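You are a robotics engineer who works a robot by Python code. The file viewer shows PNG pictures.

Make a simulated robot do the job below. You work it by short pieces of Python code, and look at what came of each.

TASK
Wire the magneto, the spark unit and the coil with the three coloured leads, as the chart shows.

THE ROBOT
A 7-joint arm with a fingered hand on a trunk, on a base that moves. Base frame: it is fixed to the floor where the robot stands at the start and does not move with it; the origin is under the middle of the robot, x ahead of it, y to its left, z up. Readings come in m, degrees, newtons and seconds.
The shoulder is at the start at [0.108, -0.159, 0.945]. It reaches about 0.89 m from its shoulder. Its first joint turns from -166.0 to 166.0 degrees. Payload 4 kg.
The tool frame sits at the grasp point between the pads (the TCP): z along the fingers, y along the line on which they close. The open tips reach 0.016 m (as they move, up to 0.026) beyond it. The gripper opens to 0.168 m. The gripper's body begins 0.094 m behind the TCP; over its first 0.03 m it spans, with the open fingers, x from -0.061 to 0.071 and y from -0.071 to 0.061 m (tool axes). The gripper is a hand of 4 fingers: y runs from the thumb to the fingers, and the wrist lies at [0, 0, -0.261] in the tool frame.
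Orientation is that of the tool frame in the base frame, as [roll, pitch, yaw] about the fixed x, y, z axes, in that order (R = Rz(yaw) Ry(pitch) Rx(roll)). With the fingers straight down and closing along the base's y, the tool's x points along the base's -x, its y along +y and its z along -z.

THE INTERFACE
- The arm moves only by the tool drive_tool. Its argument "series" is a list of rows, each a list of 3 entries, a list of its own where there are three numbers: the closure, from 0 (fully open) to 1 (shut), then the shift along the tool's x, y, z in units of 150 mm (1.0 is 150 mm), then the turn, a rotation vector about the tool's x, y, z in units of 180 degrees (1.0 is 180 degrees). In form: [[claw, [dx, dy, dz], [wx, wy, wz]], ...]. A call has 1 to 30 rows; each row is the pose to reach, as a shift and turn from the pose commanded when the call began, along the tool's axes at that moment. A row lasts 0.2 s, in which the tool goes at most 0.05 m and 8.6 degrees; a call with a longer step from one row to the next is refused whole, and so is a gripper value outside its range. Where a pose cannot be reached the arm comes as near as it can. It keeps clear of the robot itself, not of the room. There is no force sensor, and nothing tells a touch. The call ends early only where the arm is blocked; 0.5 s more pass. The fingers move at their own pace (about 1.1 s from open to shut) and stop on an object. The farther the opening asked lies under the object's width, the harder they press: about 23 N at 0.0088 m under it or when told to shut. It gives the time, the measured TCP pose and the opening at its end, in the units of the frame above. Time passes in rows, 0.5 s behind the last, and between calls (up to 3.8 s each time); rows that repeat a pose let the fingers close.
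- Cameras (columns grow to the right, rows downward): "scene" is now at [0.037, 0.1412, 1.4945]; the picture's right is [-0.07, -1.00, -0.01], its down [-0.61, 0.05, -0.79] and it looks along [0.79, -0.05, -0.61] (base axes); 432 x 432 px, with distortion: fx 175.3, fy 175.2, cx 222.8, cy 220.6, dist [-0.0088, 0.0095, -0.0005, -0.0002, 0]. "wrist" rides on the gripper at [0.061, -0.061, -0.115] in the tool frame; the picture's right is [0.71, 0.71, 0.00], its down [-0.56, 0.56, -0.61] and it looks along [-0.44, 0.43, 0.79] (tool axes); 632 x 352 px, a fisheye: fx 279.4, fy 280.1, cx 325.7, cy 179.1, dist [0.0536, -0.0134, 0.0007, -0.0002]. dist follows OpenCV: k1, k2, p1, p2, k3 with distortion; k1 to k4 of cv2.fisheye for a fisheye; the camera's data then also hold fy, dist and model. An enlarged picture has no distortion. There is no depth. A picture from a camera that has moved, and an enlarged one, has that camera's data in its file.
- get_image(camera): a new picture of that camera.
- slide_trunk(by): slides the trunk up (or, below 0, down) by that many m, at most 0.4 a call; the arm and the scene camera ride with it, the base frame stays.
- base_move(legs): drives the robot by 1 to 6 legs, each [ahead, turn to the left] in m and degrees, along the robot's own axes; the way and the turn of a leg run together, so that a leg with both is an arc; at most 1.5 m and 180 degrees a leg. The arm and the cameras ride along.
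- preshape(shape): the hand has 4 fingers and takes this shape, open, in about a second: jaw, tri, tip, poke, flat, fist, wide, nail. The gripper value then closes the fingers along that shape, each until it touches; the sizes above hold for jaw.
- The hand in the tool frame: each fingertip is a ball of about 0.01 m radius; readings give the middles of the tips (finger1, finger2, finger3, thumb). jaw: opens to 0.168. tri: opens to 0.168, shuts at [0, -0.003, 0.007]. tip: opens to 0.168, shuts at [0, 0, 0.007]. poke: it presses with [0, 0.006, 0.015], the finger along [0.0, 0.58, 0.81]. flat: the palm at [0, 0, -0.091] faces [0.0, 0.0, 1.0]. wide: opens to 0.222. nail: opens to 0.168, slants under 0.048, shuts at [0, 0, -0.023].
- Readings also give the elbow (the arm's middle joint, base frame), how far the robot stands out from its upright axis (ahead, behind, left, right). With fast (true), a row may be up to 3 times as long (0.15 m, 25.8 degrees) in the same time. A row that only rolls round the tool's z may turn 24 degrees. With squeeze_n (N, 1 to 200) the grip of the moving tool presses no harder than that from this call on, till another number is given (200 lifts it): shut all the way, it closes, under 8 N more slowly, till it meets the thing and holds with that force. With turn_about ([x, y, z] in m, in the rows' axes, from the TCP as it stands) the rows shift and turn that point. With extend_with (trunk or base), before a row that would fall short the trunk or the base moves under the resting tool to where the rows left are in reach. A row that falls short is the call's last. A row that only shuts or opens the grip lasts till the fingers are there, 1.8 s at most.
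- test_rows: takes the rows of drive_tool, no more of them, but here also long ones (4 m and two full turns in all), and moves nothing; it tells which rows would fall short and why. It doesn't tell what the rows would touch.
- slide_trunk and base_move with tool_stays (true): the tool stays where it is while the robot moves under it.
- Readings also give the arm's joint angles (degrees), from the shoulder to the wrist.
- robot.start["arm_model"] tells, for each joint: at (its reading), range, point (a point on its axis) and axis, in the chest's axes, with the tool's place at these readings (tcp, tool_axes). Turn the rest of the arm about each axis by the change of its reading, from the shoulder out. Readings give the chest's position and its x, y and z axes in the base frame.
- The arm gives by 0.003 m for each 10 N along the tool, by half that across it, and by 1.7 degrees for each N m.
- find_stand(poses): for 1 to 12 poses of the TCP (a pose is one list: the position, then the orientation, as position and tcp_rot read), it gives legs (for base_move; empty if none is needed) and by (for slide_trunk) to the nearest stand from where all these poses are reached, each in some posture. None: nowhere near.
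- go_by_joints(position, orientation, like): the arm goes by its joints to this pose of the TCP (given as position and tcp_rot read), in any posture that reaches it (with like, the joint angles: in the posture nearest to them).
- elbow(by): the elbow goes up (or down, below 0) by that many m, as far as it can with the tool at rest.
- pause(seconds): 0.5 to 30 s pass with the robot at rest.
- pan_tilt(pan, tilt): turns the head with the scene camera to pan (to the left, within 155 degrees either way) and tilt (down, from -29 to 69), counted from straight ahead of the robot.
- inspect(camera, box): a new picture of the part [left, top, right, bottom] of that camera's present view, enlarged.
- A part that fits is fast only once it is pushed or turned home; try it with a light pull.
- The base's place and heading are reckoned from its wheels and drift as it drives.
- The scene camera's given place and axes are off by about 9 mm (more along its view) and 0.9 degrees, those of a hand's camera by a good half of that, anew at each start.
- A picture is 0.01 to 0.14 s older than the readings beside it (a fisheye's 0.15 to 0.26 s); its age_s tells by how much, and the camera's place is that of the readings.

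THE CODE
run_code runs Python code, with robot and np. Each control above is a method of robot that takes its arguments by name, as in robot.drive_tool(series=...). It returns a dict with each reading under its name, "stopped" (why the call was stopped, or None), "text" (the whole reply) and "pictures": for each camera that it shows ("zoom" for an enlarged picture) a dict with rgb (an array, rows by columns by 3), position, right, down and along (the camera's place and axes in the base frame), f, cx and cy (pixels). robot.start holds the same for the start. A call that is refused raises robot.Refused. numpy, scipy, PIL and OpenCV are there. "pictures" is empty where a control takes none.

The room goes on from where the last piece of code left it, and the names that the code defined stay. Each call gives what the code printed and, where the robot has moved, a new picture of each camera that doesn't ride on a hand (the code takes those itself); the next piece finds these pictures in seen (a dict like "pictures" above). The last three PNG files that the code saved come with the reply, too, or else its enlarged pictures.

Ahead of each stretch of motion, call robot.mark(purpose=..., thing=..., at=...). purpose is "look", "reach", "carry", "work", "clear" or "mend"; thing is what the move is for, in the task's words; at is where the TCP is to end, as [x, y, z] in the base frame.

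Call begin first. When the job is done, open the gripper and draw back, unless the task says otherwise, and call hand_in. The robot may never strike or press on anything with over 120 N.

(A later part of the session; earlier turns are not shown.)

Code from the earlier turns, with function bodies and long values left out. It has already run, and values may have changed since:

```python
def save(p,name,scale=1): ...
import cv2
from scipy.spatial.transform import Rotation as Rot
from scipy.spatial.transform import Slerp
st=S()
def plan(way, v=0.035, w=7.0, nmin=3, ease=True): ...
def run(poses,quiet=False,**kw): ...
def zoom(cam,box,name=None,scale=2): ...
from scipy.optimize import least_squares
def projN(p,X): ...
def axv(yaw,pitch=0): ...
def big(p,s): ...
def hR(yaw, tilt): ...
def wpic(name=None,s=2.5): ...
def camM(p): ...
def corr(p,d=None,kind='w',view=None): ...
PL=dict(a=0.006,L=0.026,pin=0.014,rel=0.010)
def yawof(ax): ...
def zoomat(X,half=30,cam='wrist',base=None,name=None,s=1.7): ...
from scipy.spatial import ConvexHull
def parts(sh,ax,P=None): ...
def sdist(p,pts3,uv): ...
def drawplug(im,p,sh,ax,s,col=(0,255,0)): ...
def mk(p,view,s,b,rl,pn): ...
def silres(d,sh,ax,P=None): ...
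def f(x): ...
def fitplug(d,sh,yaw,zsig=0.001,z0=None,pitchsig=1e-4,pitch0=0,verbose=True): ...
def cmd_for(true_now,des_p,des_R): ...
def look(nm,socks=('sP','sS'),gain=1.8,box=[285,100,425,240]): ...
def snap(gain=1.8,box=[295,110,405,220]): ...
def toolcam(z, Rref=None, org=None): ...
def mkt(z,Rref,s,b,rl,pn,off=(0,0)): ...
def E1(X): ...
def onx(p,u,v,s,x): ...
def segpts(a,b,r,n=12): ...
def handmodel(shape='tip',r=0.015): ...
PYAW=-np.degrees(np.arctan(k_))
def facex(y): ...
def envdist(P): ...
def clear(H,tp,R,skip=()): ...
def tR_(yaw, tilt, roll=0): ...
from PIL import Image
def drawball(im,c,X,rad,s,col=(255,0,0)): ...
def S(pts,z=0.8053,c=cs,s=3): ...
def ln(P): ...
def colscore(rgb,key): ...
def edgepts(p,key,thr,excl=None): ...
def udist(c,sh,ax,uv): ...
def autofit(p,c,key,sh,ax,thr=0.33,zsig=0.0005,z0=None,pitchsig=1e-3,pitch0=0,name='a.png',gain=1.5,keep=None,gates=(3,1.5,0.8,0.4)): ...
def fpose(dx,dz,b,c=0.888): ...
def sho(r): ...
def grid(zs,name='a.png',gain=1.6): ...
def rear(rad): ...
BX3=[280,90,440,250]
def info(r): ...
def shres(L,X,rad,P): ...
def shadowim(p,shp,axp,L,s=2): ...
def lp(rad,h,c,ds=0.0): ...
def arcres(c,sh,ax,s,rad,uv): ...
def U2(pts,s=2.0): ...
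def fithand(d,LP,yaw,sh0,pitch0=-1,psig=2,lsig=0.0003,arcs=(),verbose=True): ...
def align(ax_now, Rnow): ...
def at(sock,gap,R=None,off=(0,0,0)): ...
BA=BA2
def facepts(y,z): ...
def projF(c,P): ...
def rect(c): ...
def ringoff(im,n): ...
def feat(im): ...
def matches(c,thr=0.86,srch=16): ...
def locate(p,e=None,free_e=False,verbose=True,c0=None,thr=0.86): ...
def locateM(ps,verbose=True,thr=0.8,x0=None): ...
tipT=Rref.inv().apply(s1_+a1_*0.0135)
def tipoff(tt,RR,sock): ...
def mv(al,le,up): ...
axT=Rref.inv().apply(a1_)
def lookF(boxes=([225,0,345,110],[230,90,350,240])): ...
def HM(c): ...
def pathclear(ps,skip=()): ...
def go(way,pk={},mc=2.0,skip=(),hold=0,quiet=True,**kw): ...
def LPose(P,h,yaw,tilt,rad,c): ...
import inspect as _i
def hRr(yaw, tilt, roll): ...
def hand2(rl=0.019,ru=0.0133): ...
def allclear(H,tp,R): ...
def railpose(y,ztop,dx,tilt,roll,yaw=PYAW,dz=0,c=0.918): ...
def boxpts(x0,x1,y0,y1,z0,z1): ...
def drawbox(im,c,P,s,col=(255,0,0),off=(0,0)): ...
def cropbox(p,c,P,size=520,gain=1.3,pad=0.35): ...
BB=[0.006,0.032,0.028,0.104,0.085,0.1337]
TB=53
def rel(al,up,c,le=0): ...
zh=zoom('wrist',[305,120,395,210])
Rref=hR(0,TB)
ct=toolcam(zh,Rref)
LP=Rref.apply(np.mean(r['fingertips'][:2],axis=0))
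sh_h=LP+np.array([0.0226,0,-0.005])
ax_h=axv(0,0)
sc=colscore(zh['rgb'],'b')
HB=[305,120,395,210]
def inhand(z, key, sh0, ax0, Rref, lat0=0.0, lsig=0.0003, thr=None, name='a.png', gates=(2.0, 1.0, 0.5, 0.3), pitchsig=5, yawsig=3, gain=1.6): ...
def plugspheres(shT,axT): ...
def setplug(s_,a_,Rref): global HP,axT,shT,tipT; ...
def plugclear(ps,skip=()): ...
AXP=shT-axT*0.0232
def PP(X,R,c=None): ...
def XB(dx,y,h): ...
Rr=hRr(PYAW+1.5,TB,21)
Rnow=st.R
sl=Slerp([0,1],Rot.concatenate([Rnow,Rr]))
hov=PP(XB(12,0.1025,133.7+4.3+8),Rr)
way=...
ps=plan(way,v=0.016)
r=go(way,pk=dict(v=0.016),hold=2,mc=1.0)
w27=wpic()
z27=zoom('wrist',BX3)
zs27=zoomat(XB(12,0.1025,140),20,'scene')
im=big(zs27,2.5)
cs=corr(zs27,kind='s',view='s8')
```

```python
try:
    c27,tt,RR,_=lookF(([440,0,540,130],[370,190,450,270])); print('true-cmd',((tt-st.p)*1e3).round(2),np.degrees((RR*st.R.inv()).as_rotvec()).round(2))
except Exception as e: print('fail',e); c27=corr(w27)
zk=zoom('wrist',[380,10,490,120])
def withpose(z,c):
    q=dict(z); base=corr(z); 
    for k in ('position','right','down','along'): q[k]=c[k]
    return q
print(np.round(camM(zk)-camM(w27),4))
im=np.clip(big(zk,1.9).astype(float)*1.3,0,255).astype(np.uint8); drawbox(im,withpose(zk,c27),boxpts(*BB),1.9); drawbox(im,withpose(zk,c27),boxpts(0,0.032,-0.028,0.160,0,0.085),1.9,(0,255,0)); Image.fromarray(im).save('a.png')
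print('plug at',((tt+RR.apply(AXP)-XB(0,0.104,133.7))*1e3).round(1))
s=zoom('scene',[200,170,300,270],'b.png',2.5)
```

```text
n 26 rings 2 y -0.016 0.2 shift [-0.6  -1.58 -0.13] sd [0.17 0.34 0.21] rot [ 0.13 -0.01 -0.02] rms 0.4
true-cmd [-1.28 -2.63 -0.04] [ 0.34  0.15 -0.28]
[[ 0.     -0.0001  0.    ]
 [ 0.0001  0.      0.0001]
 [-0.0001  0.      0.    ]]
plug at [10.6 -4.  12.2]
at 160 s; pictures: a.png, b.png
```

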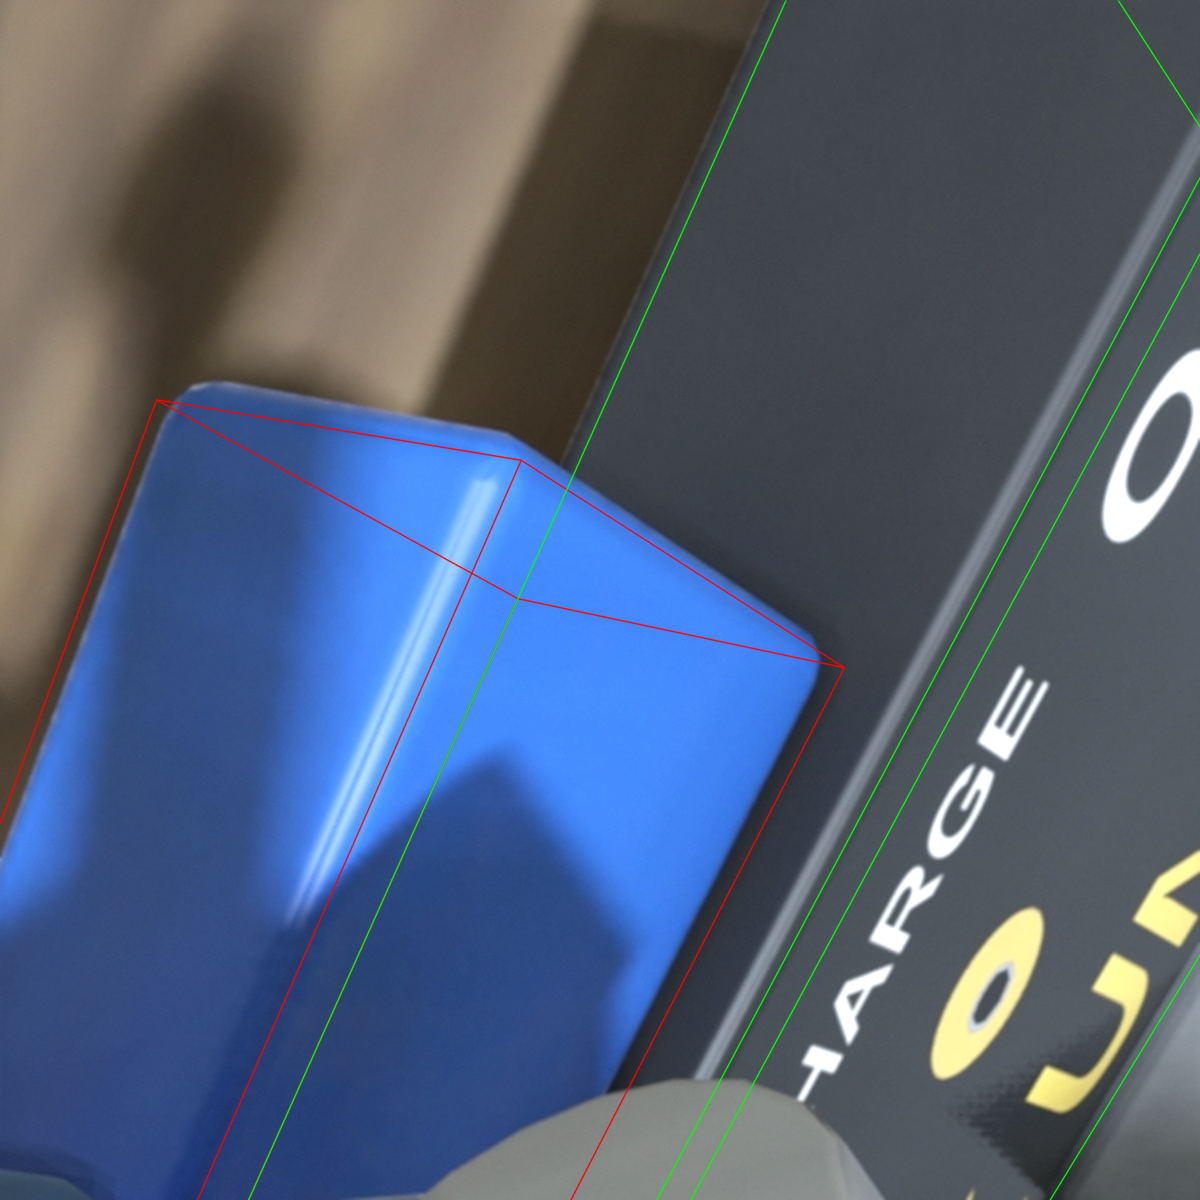

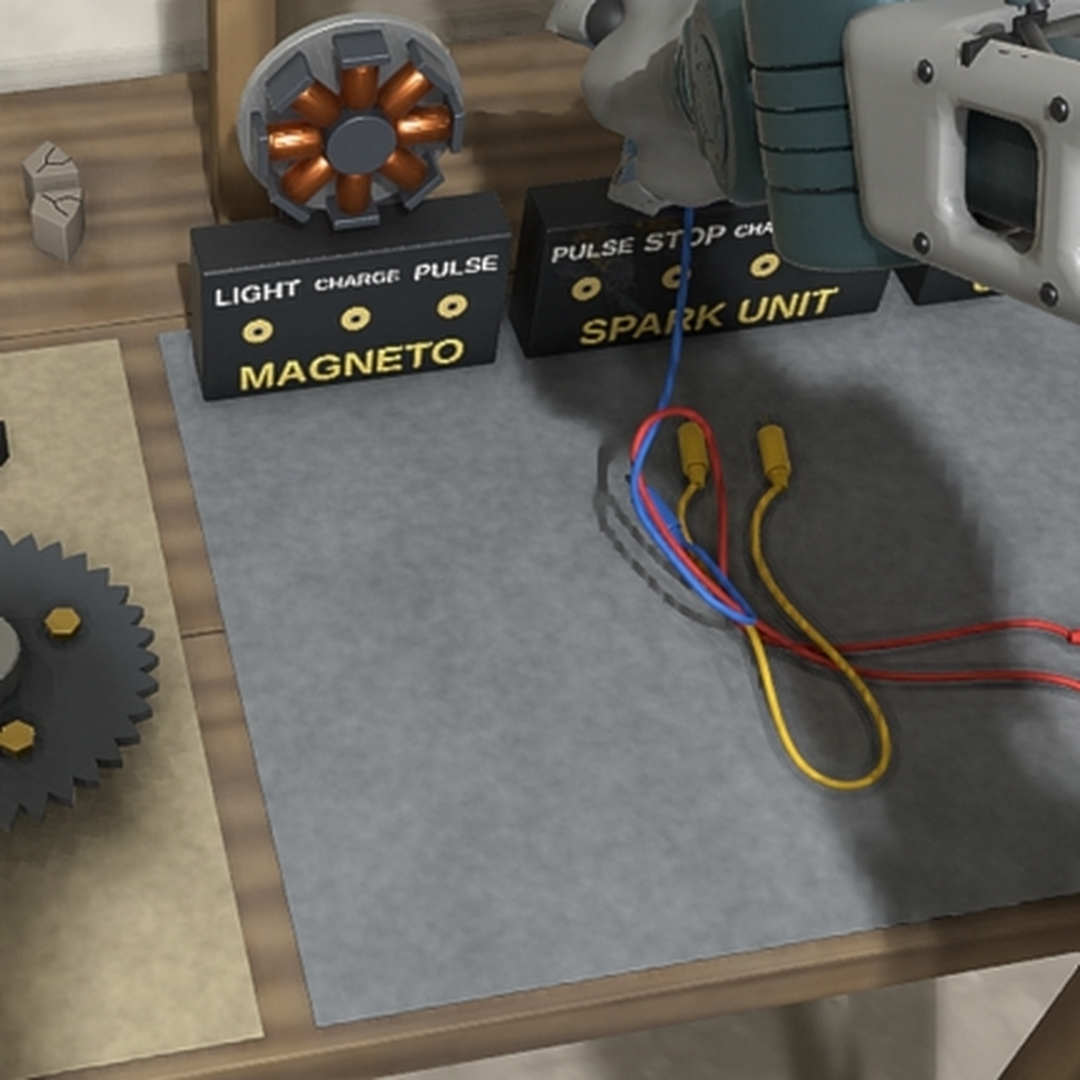

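```python
BB=[0.006,0.032,0.0268,0.105,0.085,0.1337]
p0=st.p.copy(); R0=st.R
robot.mark(purpose='work',thing='blue lead plug, seating it in the fingers on the block edge',at=list(p0+mv(0.5,1.8,-14.5)))
rows=[(p0+mv(*d),R0,st.c) for d in ((0.2,1.8,-1.5),(0.5,3.5,-4.5),(0.5,3.8,-7.5),(0.5,3.3,-9.5),(0.5,2.7,-11.3),(0.5,2.2,-13),(0.5,1.8,-14.5),(0.5,1.8,-14.5))]
r=run(rows,quiet=True); info(r)
zh=zoom('wrist',HB); im=np.clip(big(zh,1.8).astype(float)*1.6,0,255).astype(np.uint8); drawplug(im,toolcam(zh,Rref),Rref.apply(shT),Rref.apply(axT),1.8); Image.fromarray(im).save('a.png')
c27,tt,RR,w28=lookF(([440,0,540,130],[370,190,450,270])); print('true-cmd',((tt-st.p)*1e3).round(2),np.degrees((RR*st.R.inv()).as_rotvec()).round(2)); save(w28,'b.png',2)
```

```text
161.4 err [-0.7  0.2  6.3] rot [ 0.1 -0.3 -0.2] w 0.025 h [147.9 139.  157.5 165.9] [[17.4, 0.1, 4.2], [0.3, 17.6, 4.0], [-15.6, -0.3, 3.9], [-0.6, -17.4, 5.4]]
n 26 rings 2 y -0.016 0.153 shift [-0.81 -0.77  0.17] sd [0.18 0.35 0.22] rot [ 0.26  0.06 -0.14] rms 0.46
true-cmd [-0.33 -0.74  5.65] [ 0.25 -0.26 -0.27]
at 163 s; pictures: scene, a.png, b.png
```

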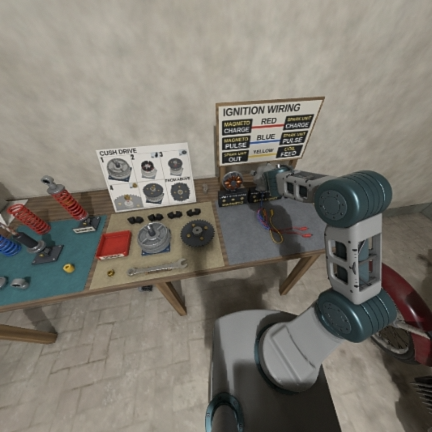

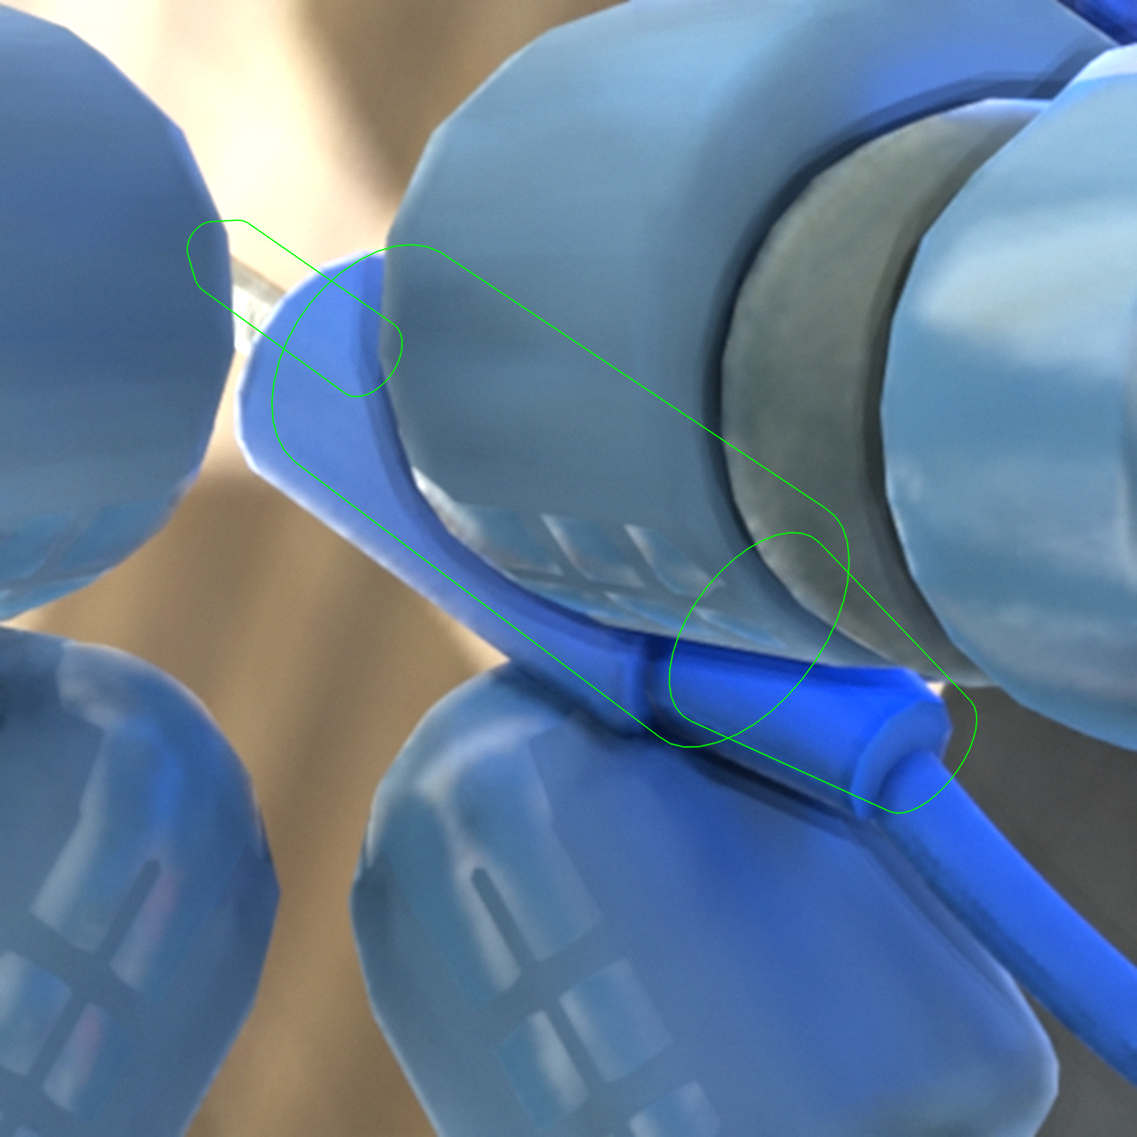

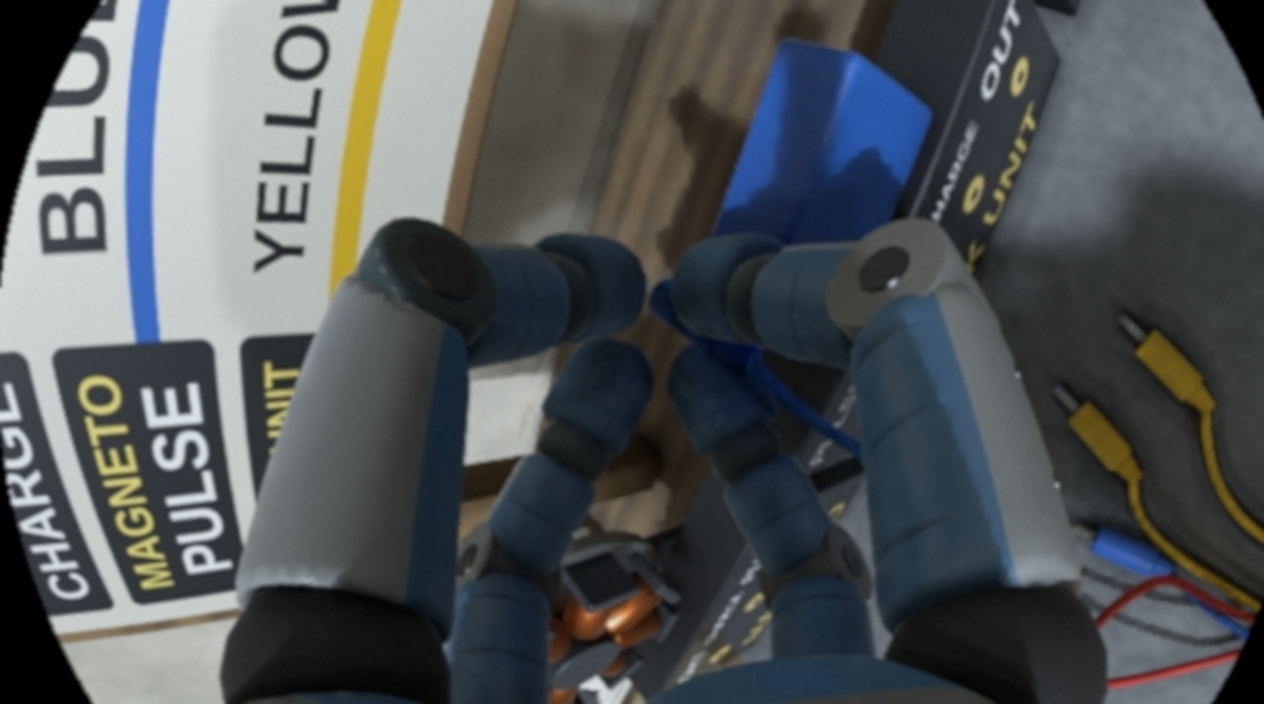

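```python
r=run([(p0+mv(0.5,1.6,-14.7),R0,0.89),(p0+mv(0.5,1.4,-15.0),R0,0.89)],quiet=True); info(r)
zh=zoom('wrist',HB); im=np.clip(big(zh,1.8).astype(float)*1.6,0,255).astype(np.uint8); drawplug(im,toolcam(zh,Rref),Rref.apply(shT),Rref.apply(axT),1.8); Image.fromarray(im).save('a.png')
c27,tt,RR,w28=lookF(([440,0,540,130],[370,190,450,270])); print('true-cmd',((tt-st.p)*1e3).round(2),np.degrees((RR*st.R.inv()).as_rotvec()).round(2))
```

```text
170.0 err [-0.9  0.6  6.8] rot [ 0.  -0.5 -0.3] w 0.025 h [147.9 139.  157.5 165.9] [[17.4, 0.1, 4.2], [0.3, 17.6, 4.0], [-15.6, -0.3, 3.9], [-0.6, -17.4, 5.4]]
n 26 rings 2 y -0.016 0.153 shift [-0.79 -0.76  0.2 ] sd [0.18 0.35 0.21] rot [ 0.27  0.07 -0.14] rms 0.46
true-cmd [-0.5  -0.33  6.08] [ 0.25 -0.33 -0.26]
at 171 s; pictures: scene, a.png
```

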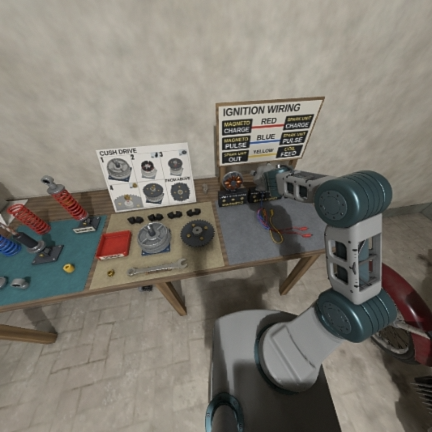

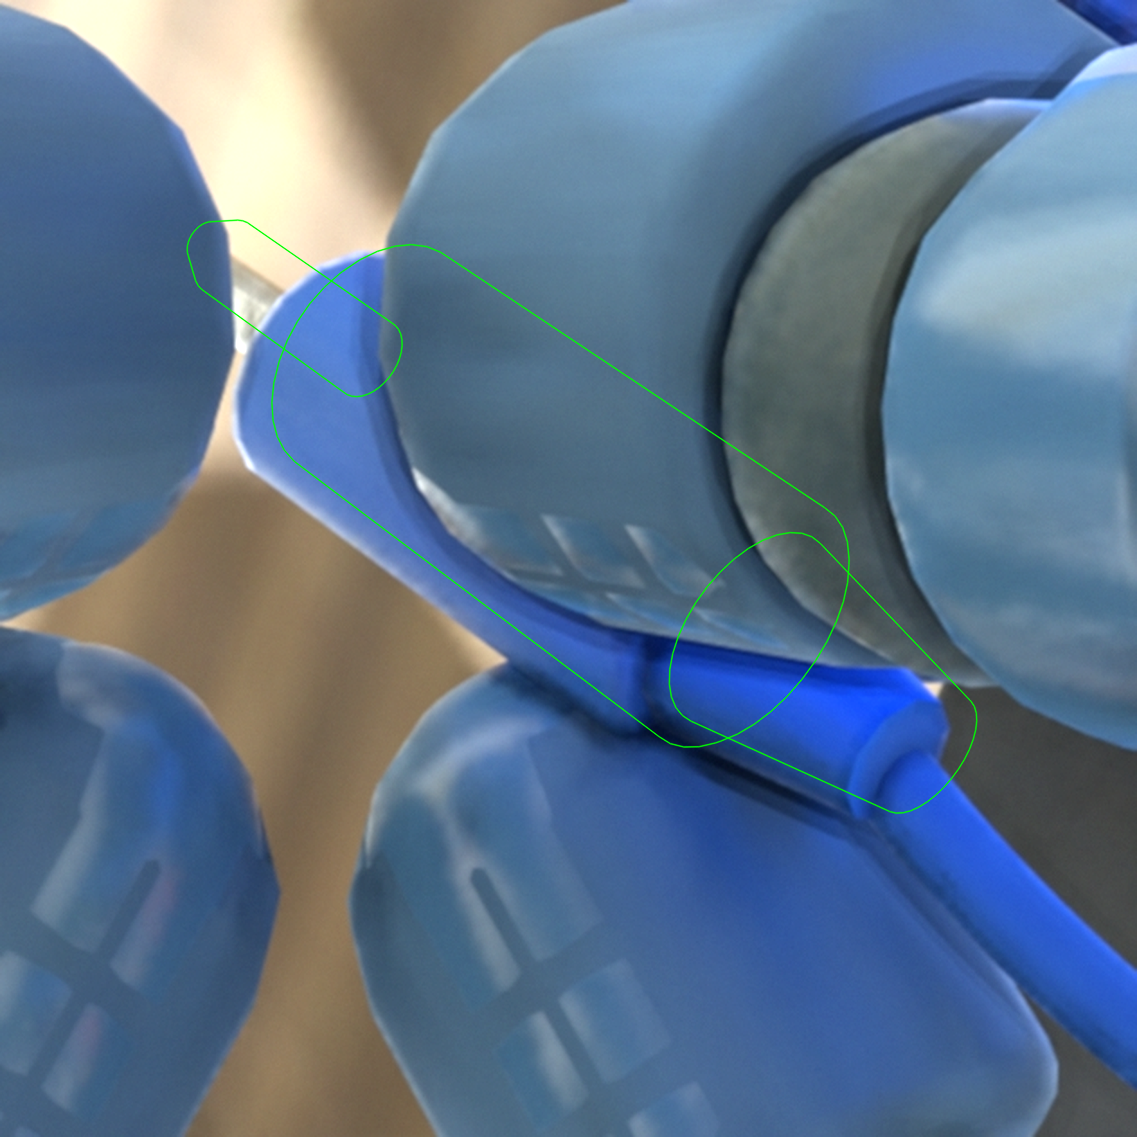

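```python
def hview(name='a.png',gain=1.6):
    z=zoom('wrist',HB); im=np.clip(big(z,1.8).astype(float)*gain,0,255).astype(np.uint8); drawplug(im,toolcam(z,Rref),Rref.apply(shT),Rref.apply(axT),1.8); Image.fromarray(im).save(name); return z
r=run([(st.p,R0,0.89)]*2,quiet=True,squeeze_n=2.3); info(r); print(r['text'])
zh=hview()
```

```text
174.0 err [-1.2  0.8  7. ] rot [ 0.  -0.5 -0.3] w 0.0235 h [148.1 139.  157.8 166.8] [[17.4, 0.1, 4.2], [-0.9, 17.7, 4.9], [-17.4, -0.3, 4.7], [0.2, -19.1, 6.1]]
clock: 174.0
position: [1.0741, 0.1114, 0.9585]
tcp_rot: [-125.3, 16.1, -116.1]
width: 0.0235
shape: jaw
fingertips: [[0.0174, 0.0001, 0.0042], [-0.0009, 0.0177, 0.0049], [-0.0174, -0.0003, 0.0047], [0.0002, -0.0191, 0.0061]]
joint angles: [60.0, -82.9, 28.6, 97.0, 21.3, 1.0, -145.8]
elbow: [0.6143, 0.1465, 1.2367]
joints allow a turn about the tool's z of: [320.0, -20.0]
trunk travel left (down, up): [-0.508, 0.082]
robot x, y, heading: [0.3505, 0.2887, -11.9]
stands out: [0.772, 0.261, 0.267, 0.267]
chest position: [0.3508, 0.2862, 1.0249]
chest axes: [[0.9787, -0.2054, 0.001], [0.2054, 0.9787, -0.0001], [-0.0009, 0.0003, 1.0]]
head pan, tilt: [0.1, 50.1]
at 174 s; pictures: scene, a.png
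```

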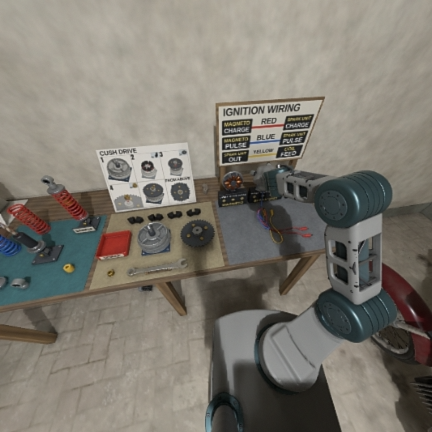

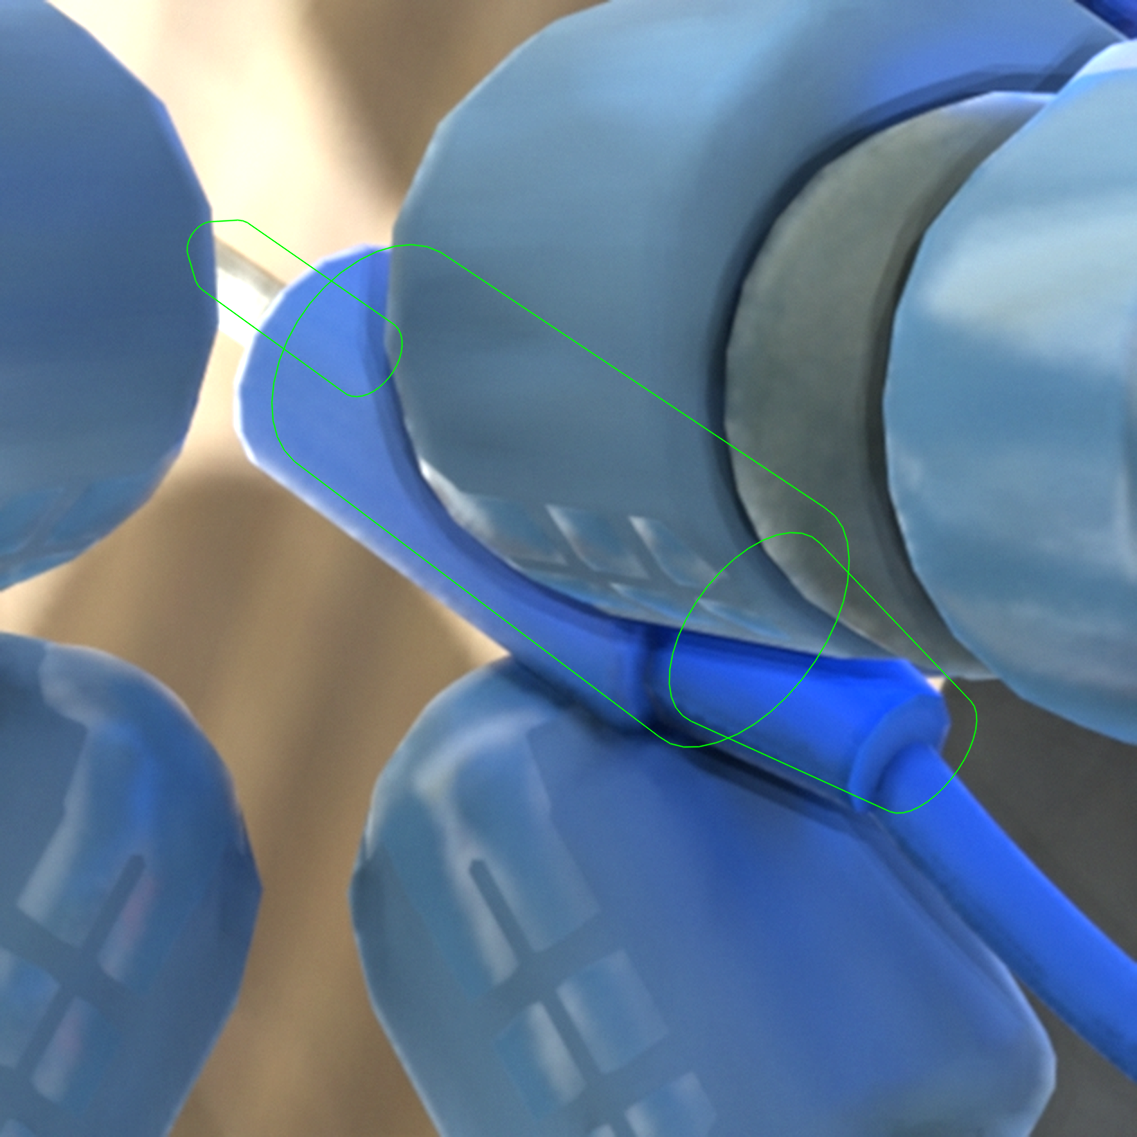

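```python
PIV=Rref.inv().apply(np.array([-3.2,0,-15.8])*1e-3)
Xp=st.p+st.R.apply(PIV)
def rock(b,dz=0,c=None,dy=0): R=hRr(PYAW+1.5,b,21); return (Xp+mv(0,dy,dz)-R.apply(PIV),R,st.c if c is None else c)
print(clear(hand2(0.019,0.0182),*rock(40)[:2],skip=('blue',)))
r=run([rock(51),rock(48),rock(45)],quiet=True); info(r)
zh=hview()
```

```text
(np.float64(31.4), 'stator')
175.1 err [-1.3 -2.2  5.3] rot [-0.2 -0.5 -0. ] w 0.0235 h [145.5 137.3 153.4 162.8] [[18.5, -0.4, 5.9], [-0.2, 17.5, 4.6], [-18.4, -0.2, 5.6], [0.2, -19.1, 6.1]]
at 175 s; pictures: scene, a.png
```

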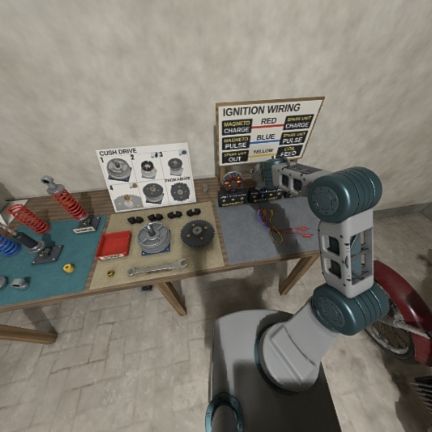

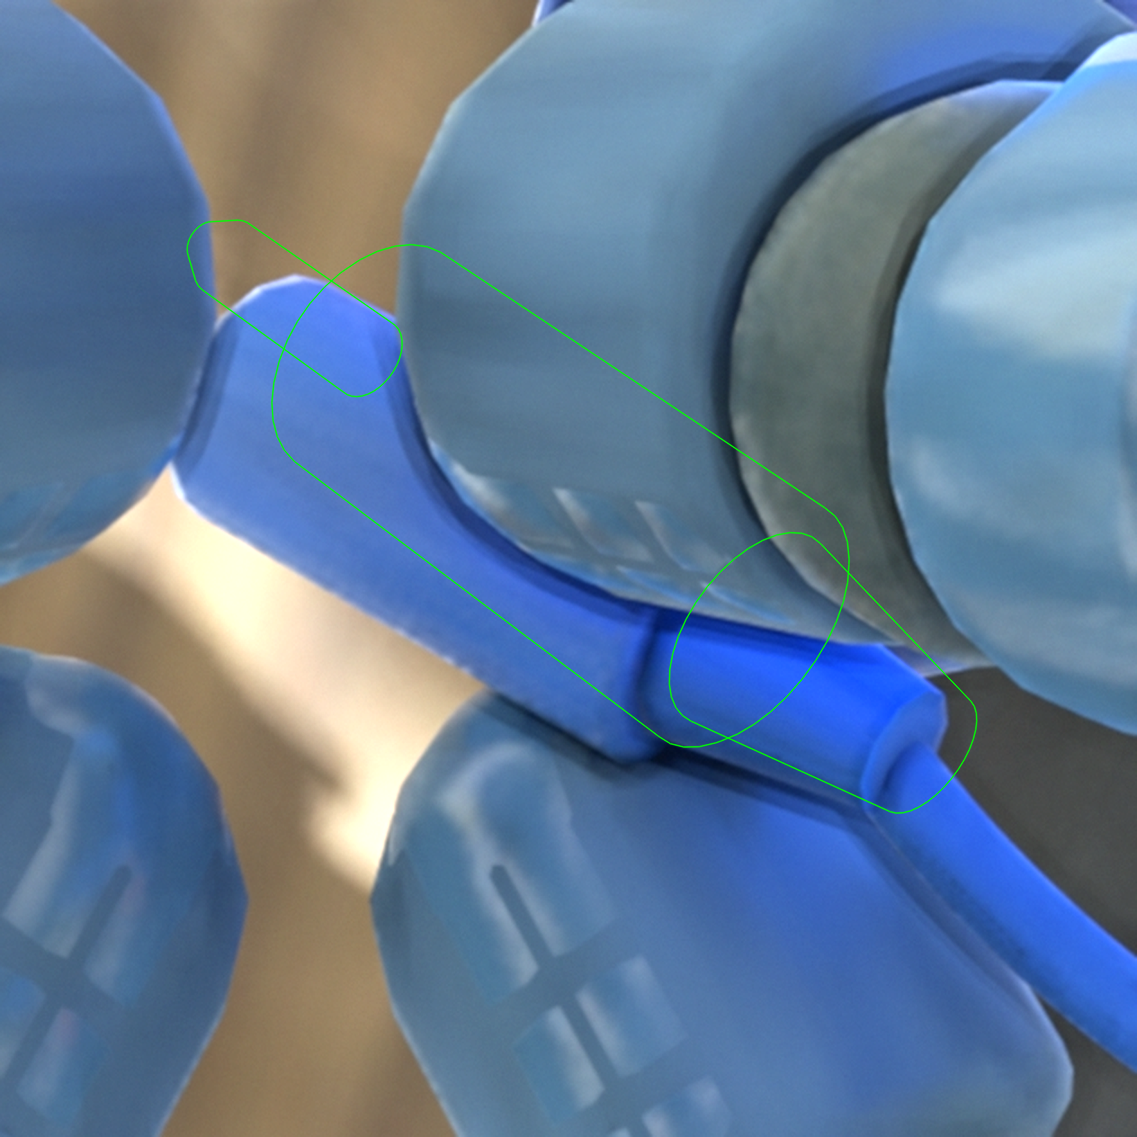

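```python
zh=hview(); Rref=hR(0,45)
c27,tt,RR,w28=lookF(([440,0,540,130],[370,190,450,270])); print('true-cmd',((tt-st.p)*1e3).round(2),np.degrees((RR*st.R.inv()).as_rotvec()).round(2))
LP=Rref.apply(np.mean(r['fingertips'][:2],axis=0)); print('lower pair',LP*1e3)
for l,ls in ((0,0.003),(-0.0003,0.0002)):
    s1,a1=inhand(zh,'b',LP+[0.0235,0,-0.003],axv(0,0),Rref,l,ls,thr=0.36,gates=(3,2,1,0.5,0.3),name='b.png')
O=XB(0,0.105,133.7)
print('plug',((tt+RR.apply(Rref.inv().apply(s1-a1*0.023))-O)*1e3).round(1),'dir',(RR.apply(Rref.inv().apply(a1))).round(3))
for t in r['fingertips']: print(((tt+RR.apply(t)-O)*1e3).round(1))
```

```text
n 27 rings 3 y -0.016 0.153 shift [-0.46 -0.33 -0.2 ] sd [0.14 0.36 0.21] rot [ 0.24  0.03 -0.03] rms 0.51
true-cmd [-0.76 -1.41  4.7 ] [-0.01 -0.44 -0.03]
lower pair [ -5.1377  -0.4243 -12.5623]
sh [ 16.79  -1.27 -15.57] yaw,pitch [-0.3 -2.2] sd [1.23 0.96 0.94 1.6  1.97] n 166 rms 0.08 tip [ 30.28  -1.33 -16.09] at s=22.6 [ -5.8   -1.16 -14.7 ]
sh [ 17.48  -0.67 -16.16] yaw,pitch [-0.9 -1.3] sd [0.22 0.28 0.27 0.67 0.62] n 155 rms 0.07 tip [ 30.98  -0.88 -16.46] at s=22.6 [ -5.11  -0.31 -15.66]
plug [12.5 -1.9  4.2] dir [ 1.    -0.017 -0.007]
[ 13.1 -13.2  11.1]
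[12.5 11.4  3.1]
[31.  18.  19.2]
[31.6 -6.8 28.5]
at 175 s; pictures: a.png, b.png
```

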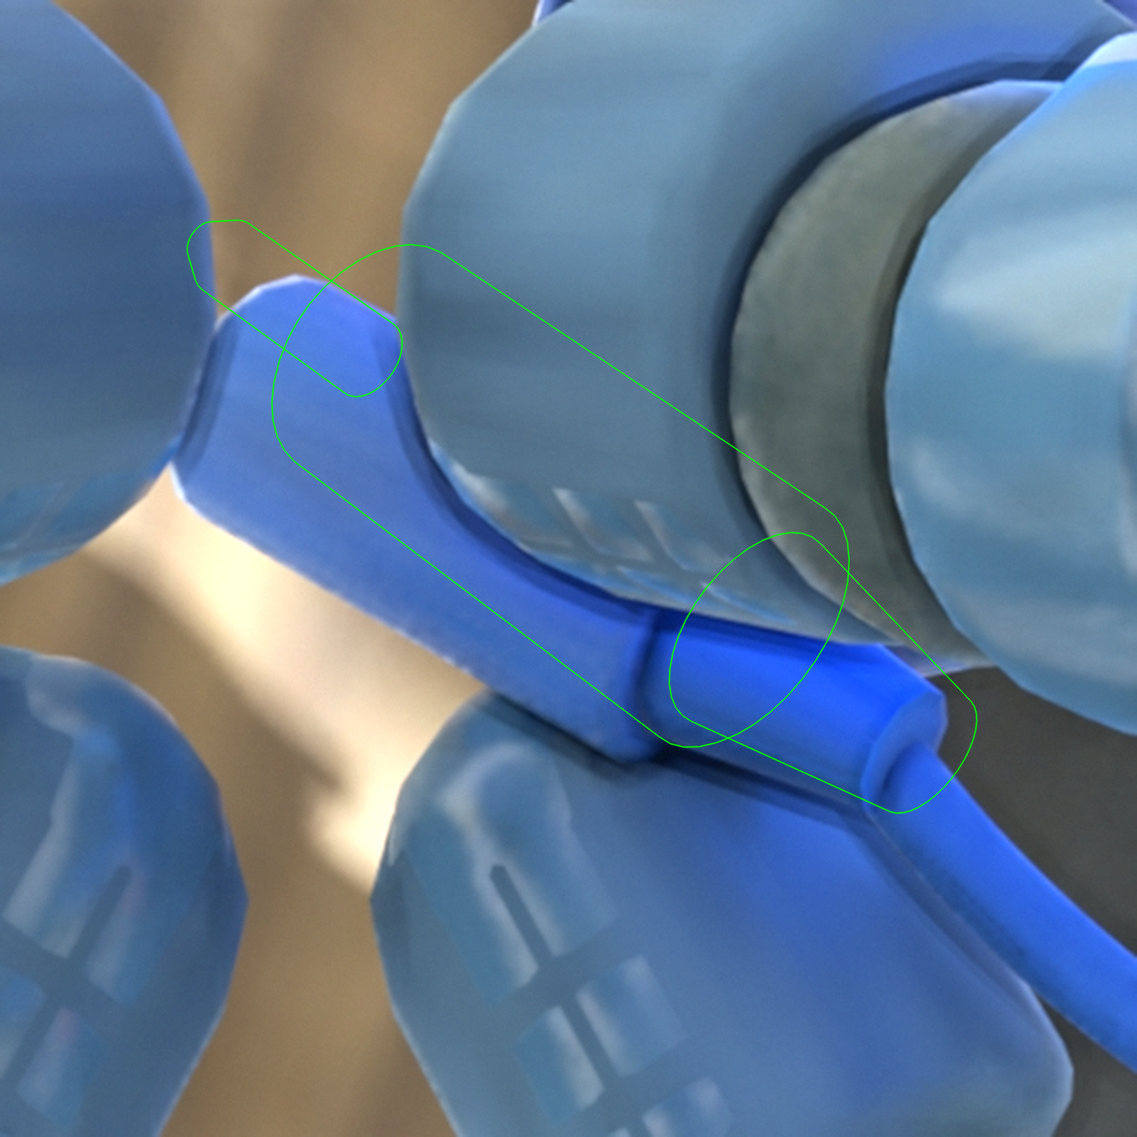

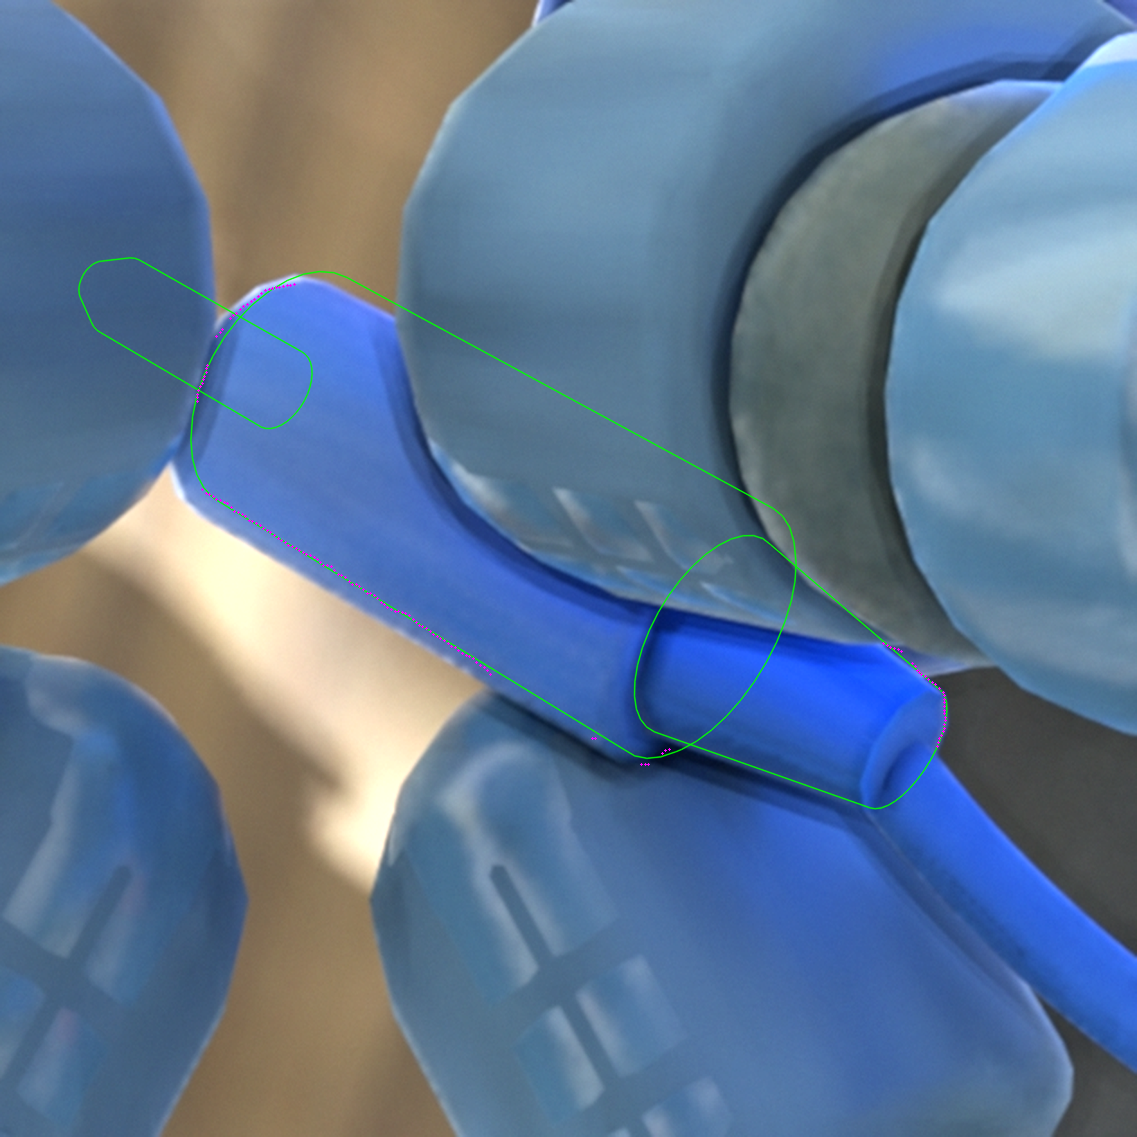

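```python
from scipy.ndimage import map_coordinates
def outline(c,s_,a,step=5):
    out=[]; b,rl,pn=parts(s_,a)
    for k,(P,other) in enumerate(((b,rl),(rl,b))):
        uv=projN(c,P); h=uv[ConvexHull(uv).vertices]; h=np.vstack([h,h[:1]]); L=np.r_[0,np.cumsum(np.linalg.norm(np.diff(h,axis=0),axis=1))]
        t=np.arange(0,L[-1],step); f=lambda t:np.c_[np.interp(t%L[-1],L,h[:,0]),np.interp(t%L[-1],L,h[:,1])]
        Q=f(t); d=f(t+2)-f(t-2); N=np.c_[d[:,1],-d[:,0]]; N/=np.linalg.norm(N,axis=1)[:,None]
        N*=np.sign(((Q-uv.mean(0))*N).sum(1))[:,None]; m=sdist(c,other,Q)>3; out.append((Q[m],N[m]))
    return np.vstack([o[0] for o in out]),np.vstack([o[1] for o in out])
def findedges(z,c,s_,a,key,rng,thr):
    Q,N=outline(c,s_,a); im=cv2.GaussianBlur(z['rgb'].astype(np.float32),(0,0),1.0); sc=colscore(z['rgb'],key); H,W=sc.shape
    G=[(cv2.Sobel(im[...,k],cv2.CV_32F,1,0)/8,cv2.Sobel(im[...,k],cv2.CV_32F,0,1)/8) for k in range(3)]
    t=np.arange(-rng,rng+.1,0.5); out=[]; sm=lambda I,P:map_coordinates(I,[P[:,1],P[:,0]],order=1,mode='nearest')
    for q,n in zip(Q,N):
        if not(5<q[0]<W-5 and 5<q[1]<H-5): continue
        P=q+np.outer(t,n); tg=np.array([-n[1],n[0]]); gn=0;gt=0
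        for gx,gy in G: X,Y=sm(gx,P),sm(gy,P); gn=gn+(X*n[0]+Y*n[1])**2; gt=gt+(X*tg[0]+Y*tg[1])**2
        s_in=sm(sc,P-n*9); s_in2=sm(sc,P-n*14); s_out=sm(sc,P+n*3); s_out2=sm(sc,P+n*7)
        ok=(np.maximum(s_in,s_in2)>thr)&(s_out<thr-0.03)&(s_out2<thr-0.03)&(gt<0.1*gn)
        g=np.sqrt(gn)*ok; i=g.argmax()
        if g[i]>4 and 0<i<len(t)-1 and gn[i]>=max(gn[i-1],gn[i+1]): out.append(P[i])
    return np.array(out)
def edgefit(z,c,key,sh0,ax0,prior,thr=None,rngs=(16,8,4,3),name='a.png',gain=1.6,verbose=True):
    if thr is None: thr={'b':0.38,'y':0.35,'r':0.35}[key]
    x=np.r_[sh0*1e3,yawof(ax0),np.degrees(np.arcsin(ax0[2]))]; mm=np.linalg.norm(sh0-c['position'])/c['f']*1e3
    for rng in rngs:
        U=findedges(z,c,x[:3]*1e-3,axv(*x[3:]),key,rng,thr); gg=max(rng*mm/4,0.08)
        def f(x):
            s_,a=x[:3]*1e-3,axv(*x[3:]); e=udist(c,s_,a,U)*mm; e=np.sign(e)*gg*np.sqrt(np.log1p((e/gg)**2))
            return np.r_[e/0.2,prior(s_,a)]
        x0=x.copy(); so=least_squares(lambda d:f(x0+d-1),np.ones(5),diff_step=1e-2); x=x0+so.x-1
    s_,a=x[:3]*1e-3,axv(*x[3:]); sd=np.sqrt(np.diag(np.linalg.inv(so.jac.T@so.jac)))
    if verbose: print('sh',x[:3].round(2),'yaw,pitch',x[3:].round(1),'sd',sd.round(2),'n',len(U),'rms',round(float(np.std(so.fun[:len(U)]))*0.2,3),'tip',((s_+a*0.0134)*1e3).round(2),'s23',((s_-a*0.023)*1e3).round(2))
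    if name:
        im=np.clip(big(z,1.8).astype(float)*gain,0,255).astype(np.uint8); drawplug(im,c,s_,a,1.8)
        for u,v in (U+.5)*1.8-.5: cv2.circle(im,(int(u),int(v)),2,(255,0,255),-1)
        Image.fromarray(im).save(name)
    return s_,a
def hprior(lat0=0,lsig=0.0004,ysig=3,psig=4,y0=0,p0=0): return lambda s_,a:[((s_-a*0.023)[1]-lat0)/lsig,(yawof(a)-y0)/ysig,(np.degrees(np.arcsin(a[2]))-p0)/psig]
for l,ls in ((0,0.003),(-0.0003,0.0002)):
    s2,a2=edgefit(zh,toolcam(zh,Rref),'b',s1,a1,hprior(l,ls),name='b.png')
setplug(s2,a2,Rref); AXP=shT-axT*0.023
r=run([(st.p+[0,0,0.001],st.R,0.90)]*2,quiet=True,squeeze_n=12); info(r)
robot.mark(purpose='carry',thing='blue lead plug',at=list(st.p+[0,0,0.013]))
r=run([(st.p+mv(*d),st.R,st.c) for d in ((0,0,2.5),(0,0.3,6),(-2,1,10),(-6,2,12.5),(-6,2,12.5))],quiet=True); info(r)
zh=hview()
```

```text
sh [ 15.56  -2.57 -12.86] yaw,pitch [ 0.1 -0.8] sd [0.48 0.34 0.36 0.85 0.89] n 73 rms 0.044 tip [ 28.96  -2.55 -13.05] s23 [ -7.43  -2.59 -12.53]
sh [ 17.1   -1.55 -14.02] yaw,pitch [-3.   1.9] sd [0.17 0.18 0.2  0.49 0.53] n 67 rms 0.056 tip [ 30.47  -2.25 -13.58] s23 [ -5.86  -0.35 -14.78]
175.8 err [-1.  -2.6  3.2] rot [-0.3 -0.2  0. ] w 0.0235 h [144.6 136.3 153.2 159.2] [[18.5, 0.2, 4.9], [-0.2, 17.5, 4.6], [-8.5, -0.4, 1.2], [-0.7, -12.1, 2.4]]
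177.2 err [-0.9 -1.8  0.5] rot [-0.2  0.1  0.1] w 0.0226 h [154.4 146.1 163.  168.4] [[18.5, 0.2, 4.9], [-0.2, 17.5, 4.6], [-8.4, -0.2, 1.0], [-0.3, -11.4, 2.4]]
at 177 s; pictures: scene, b.png, a.png
```

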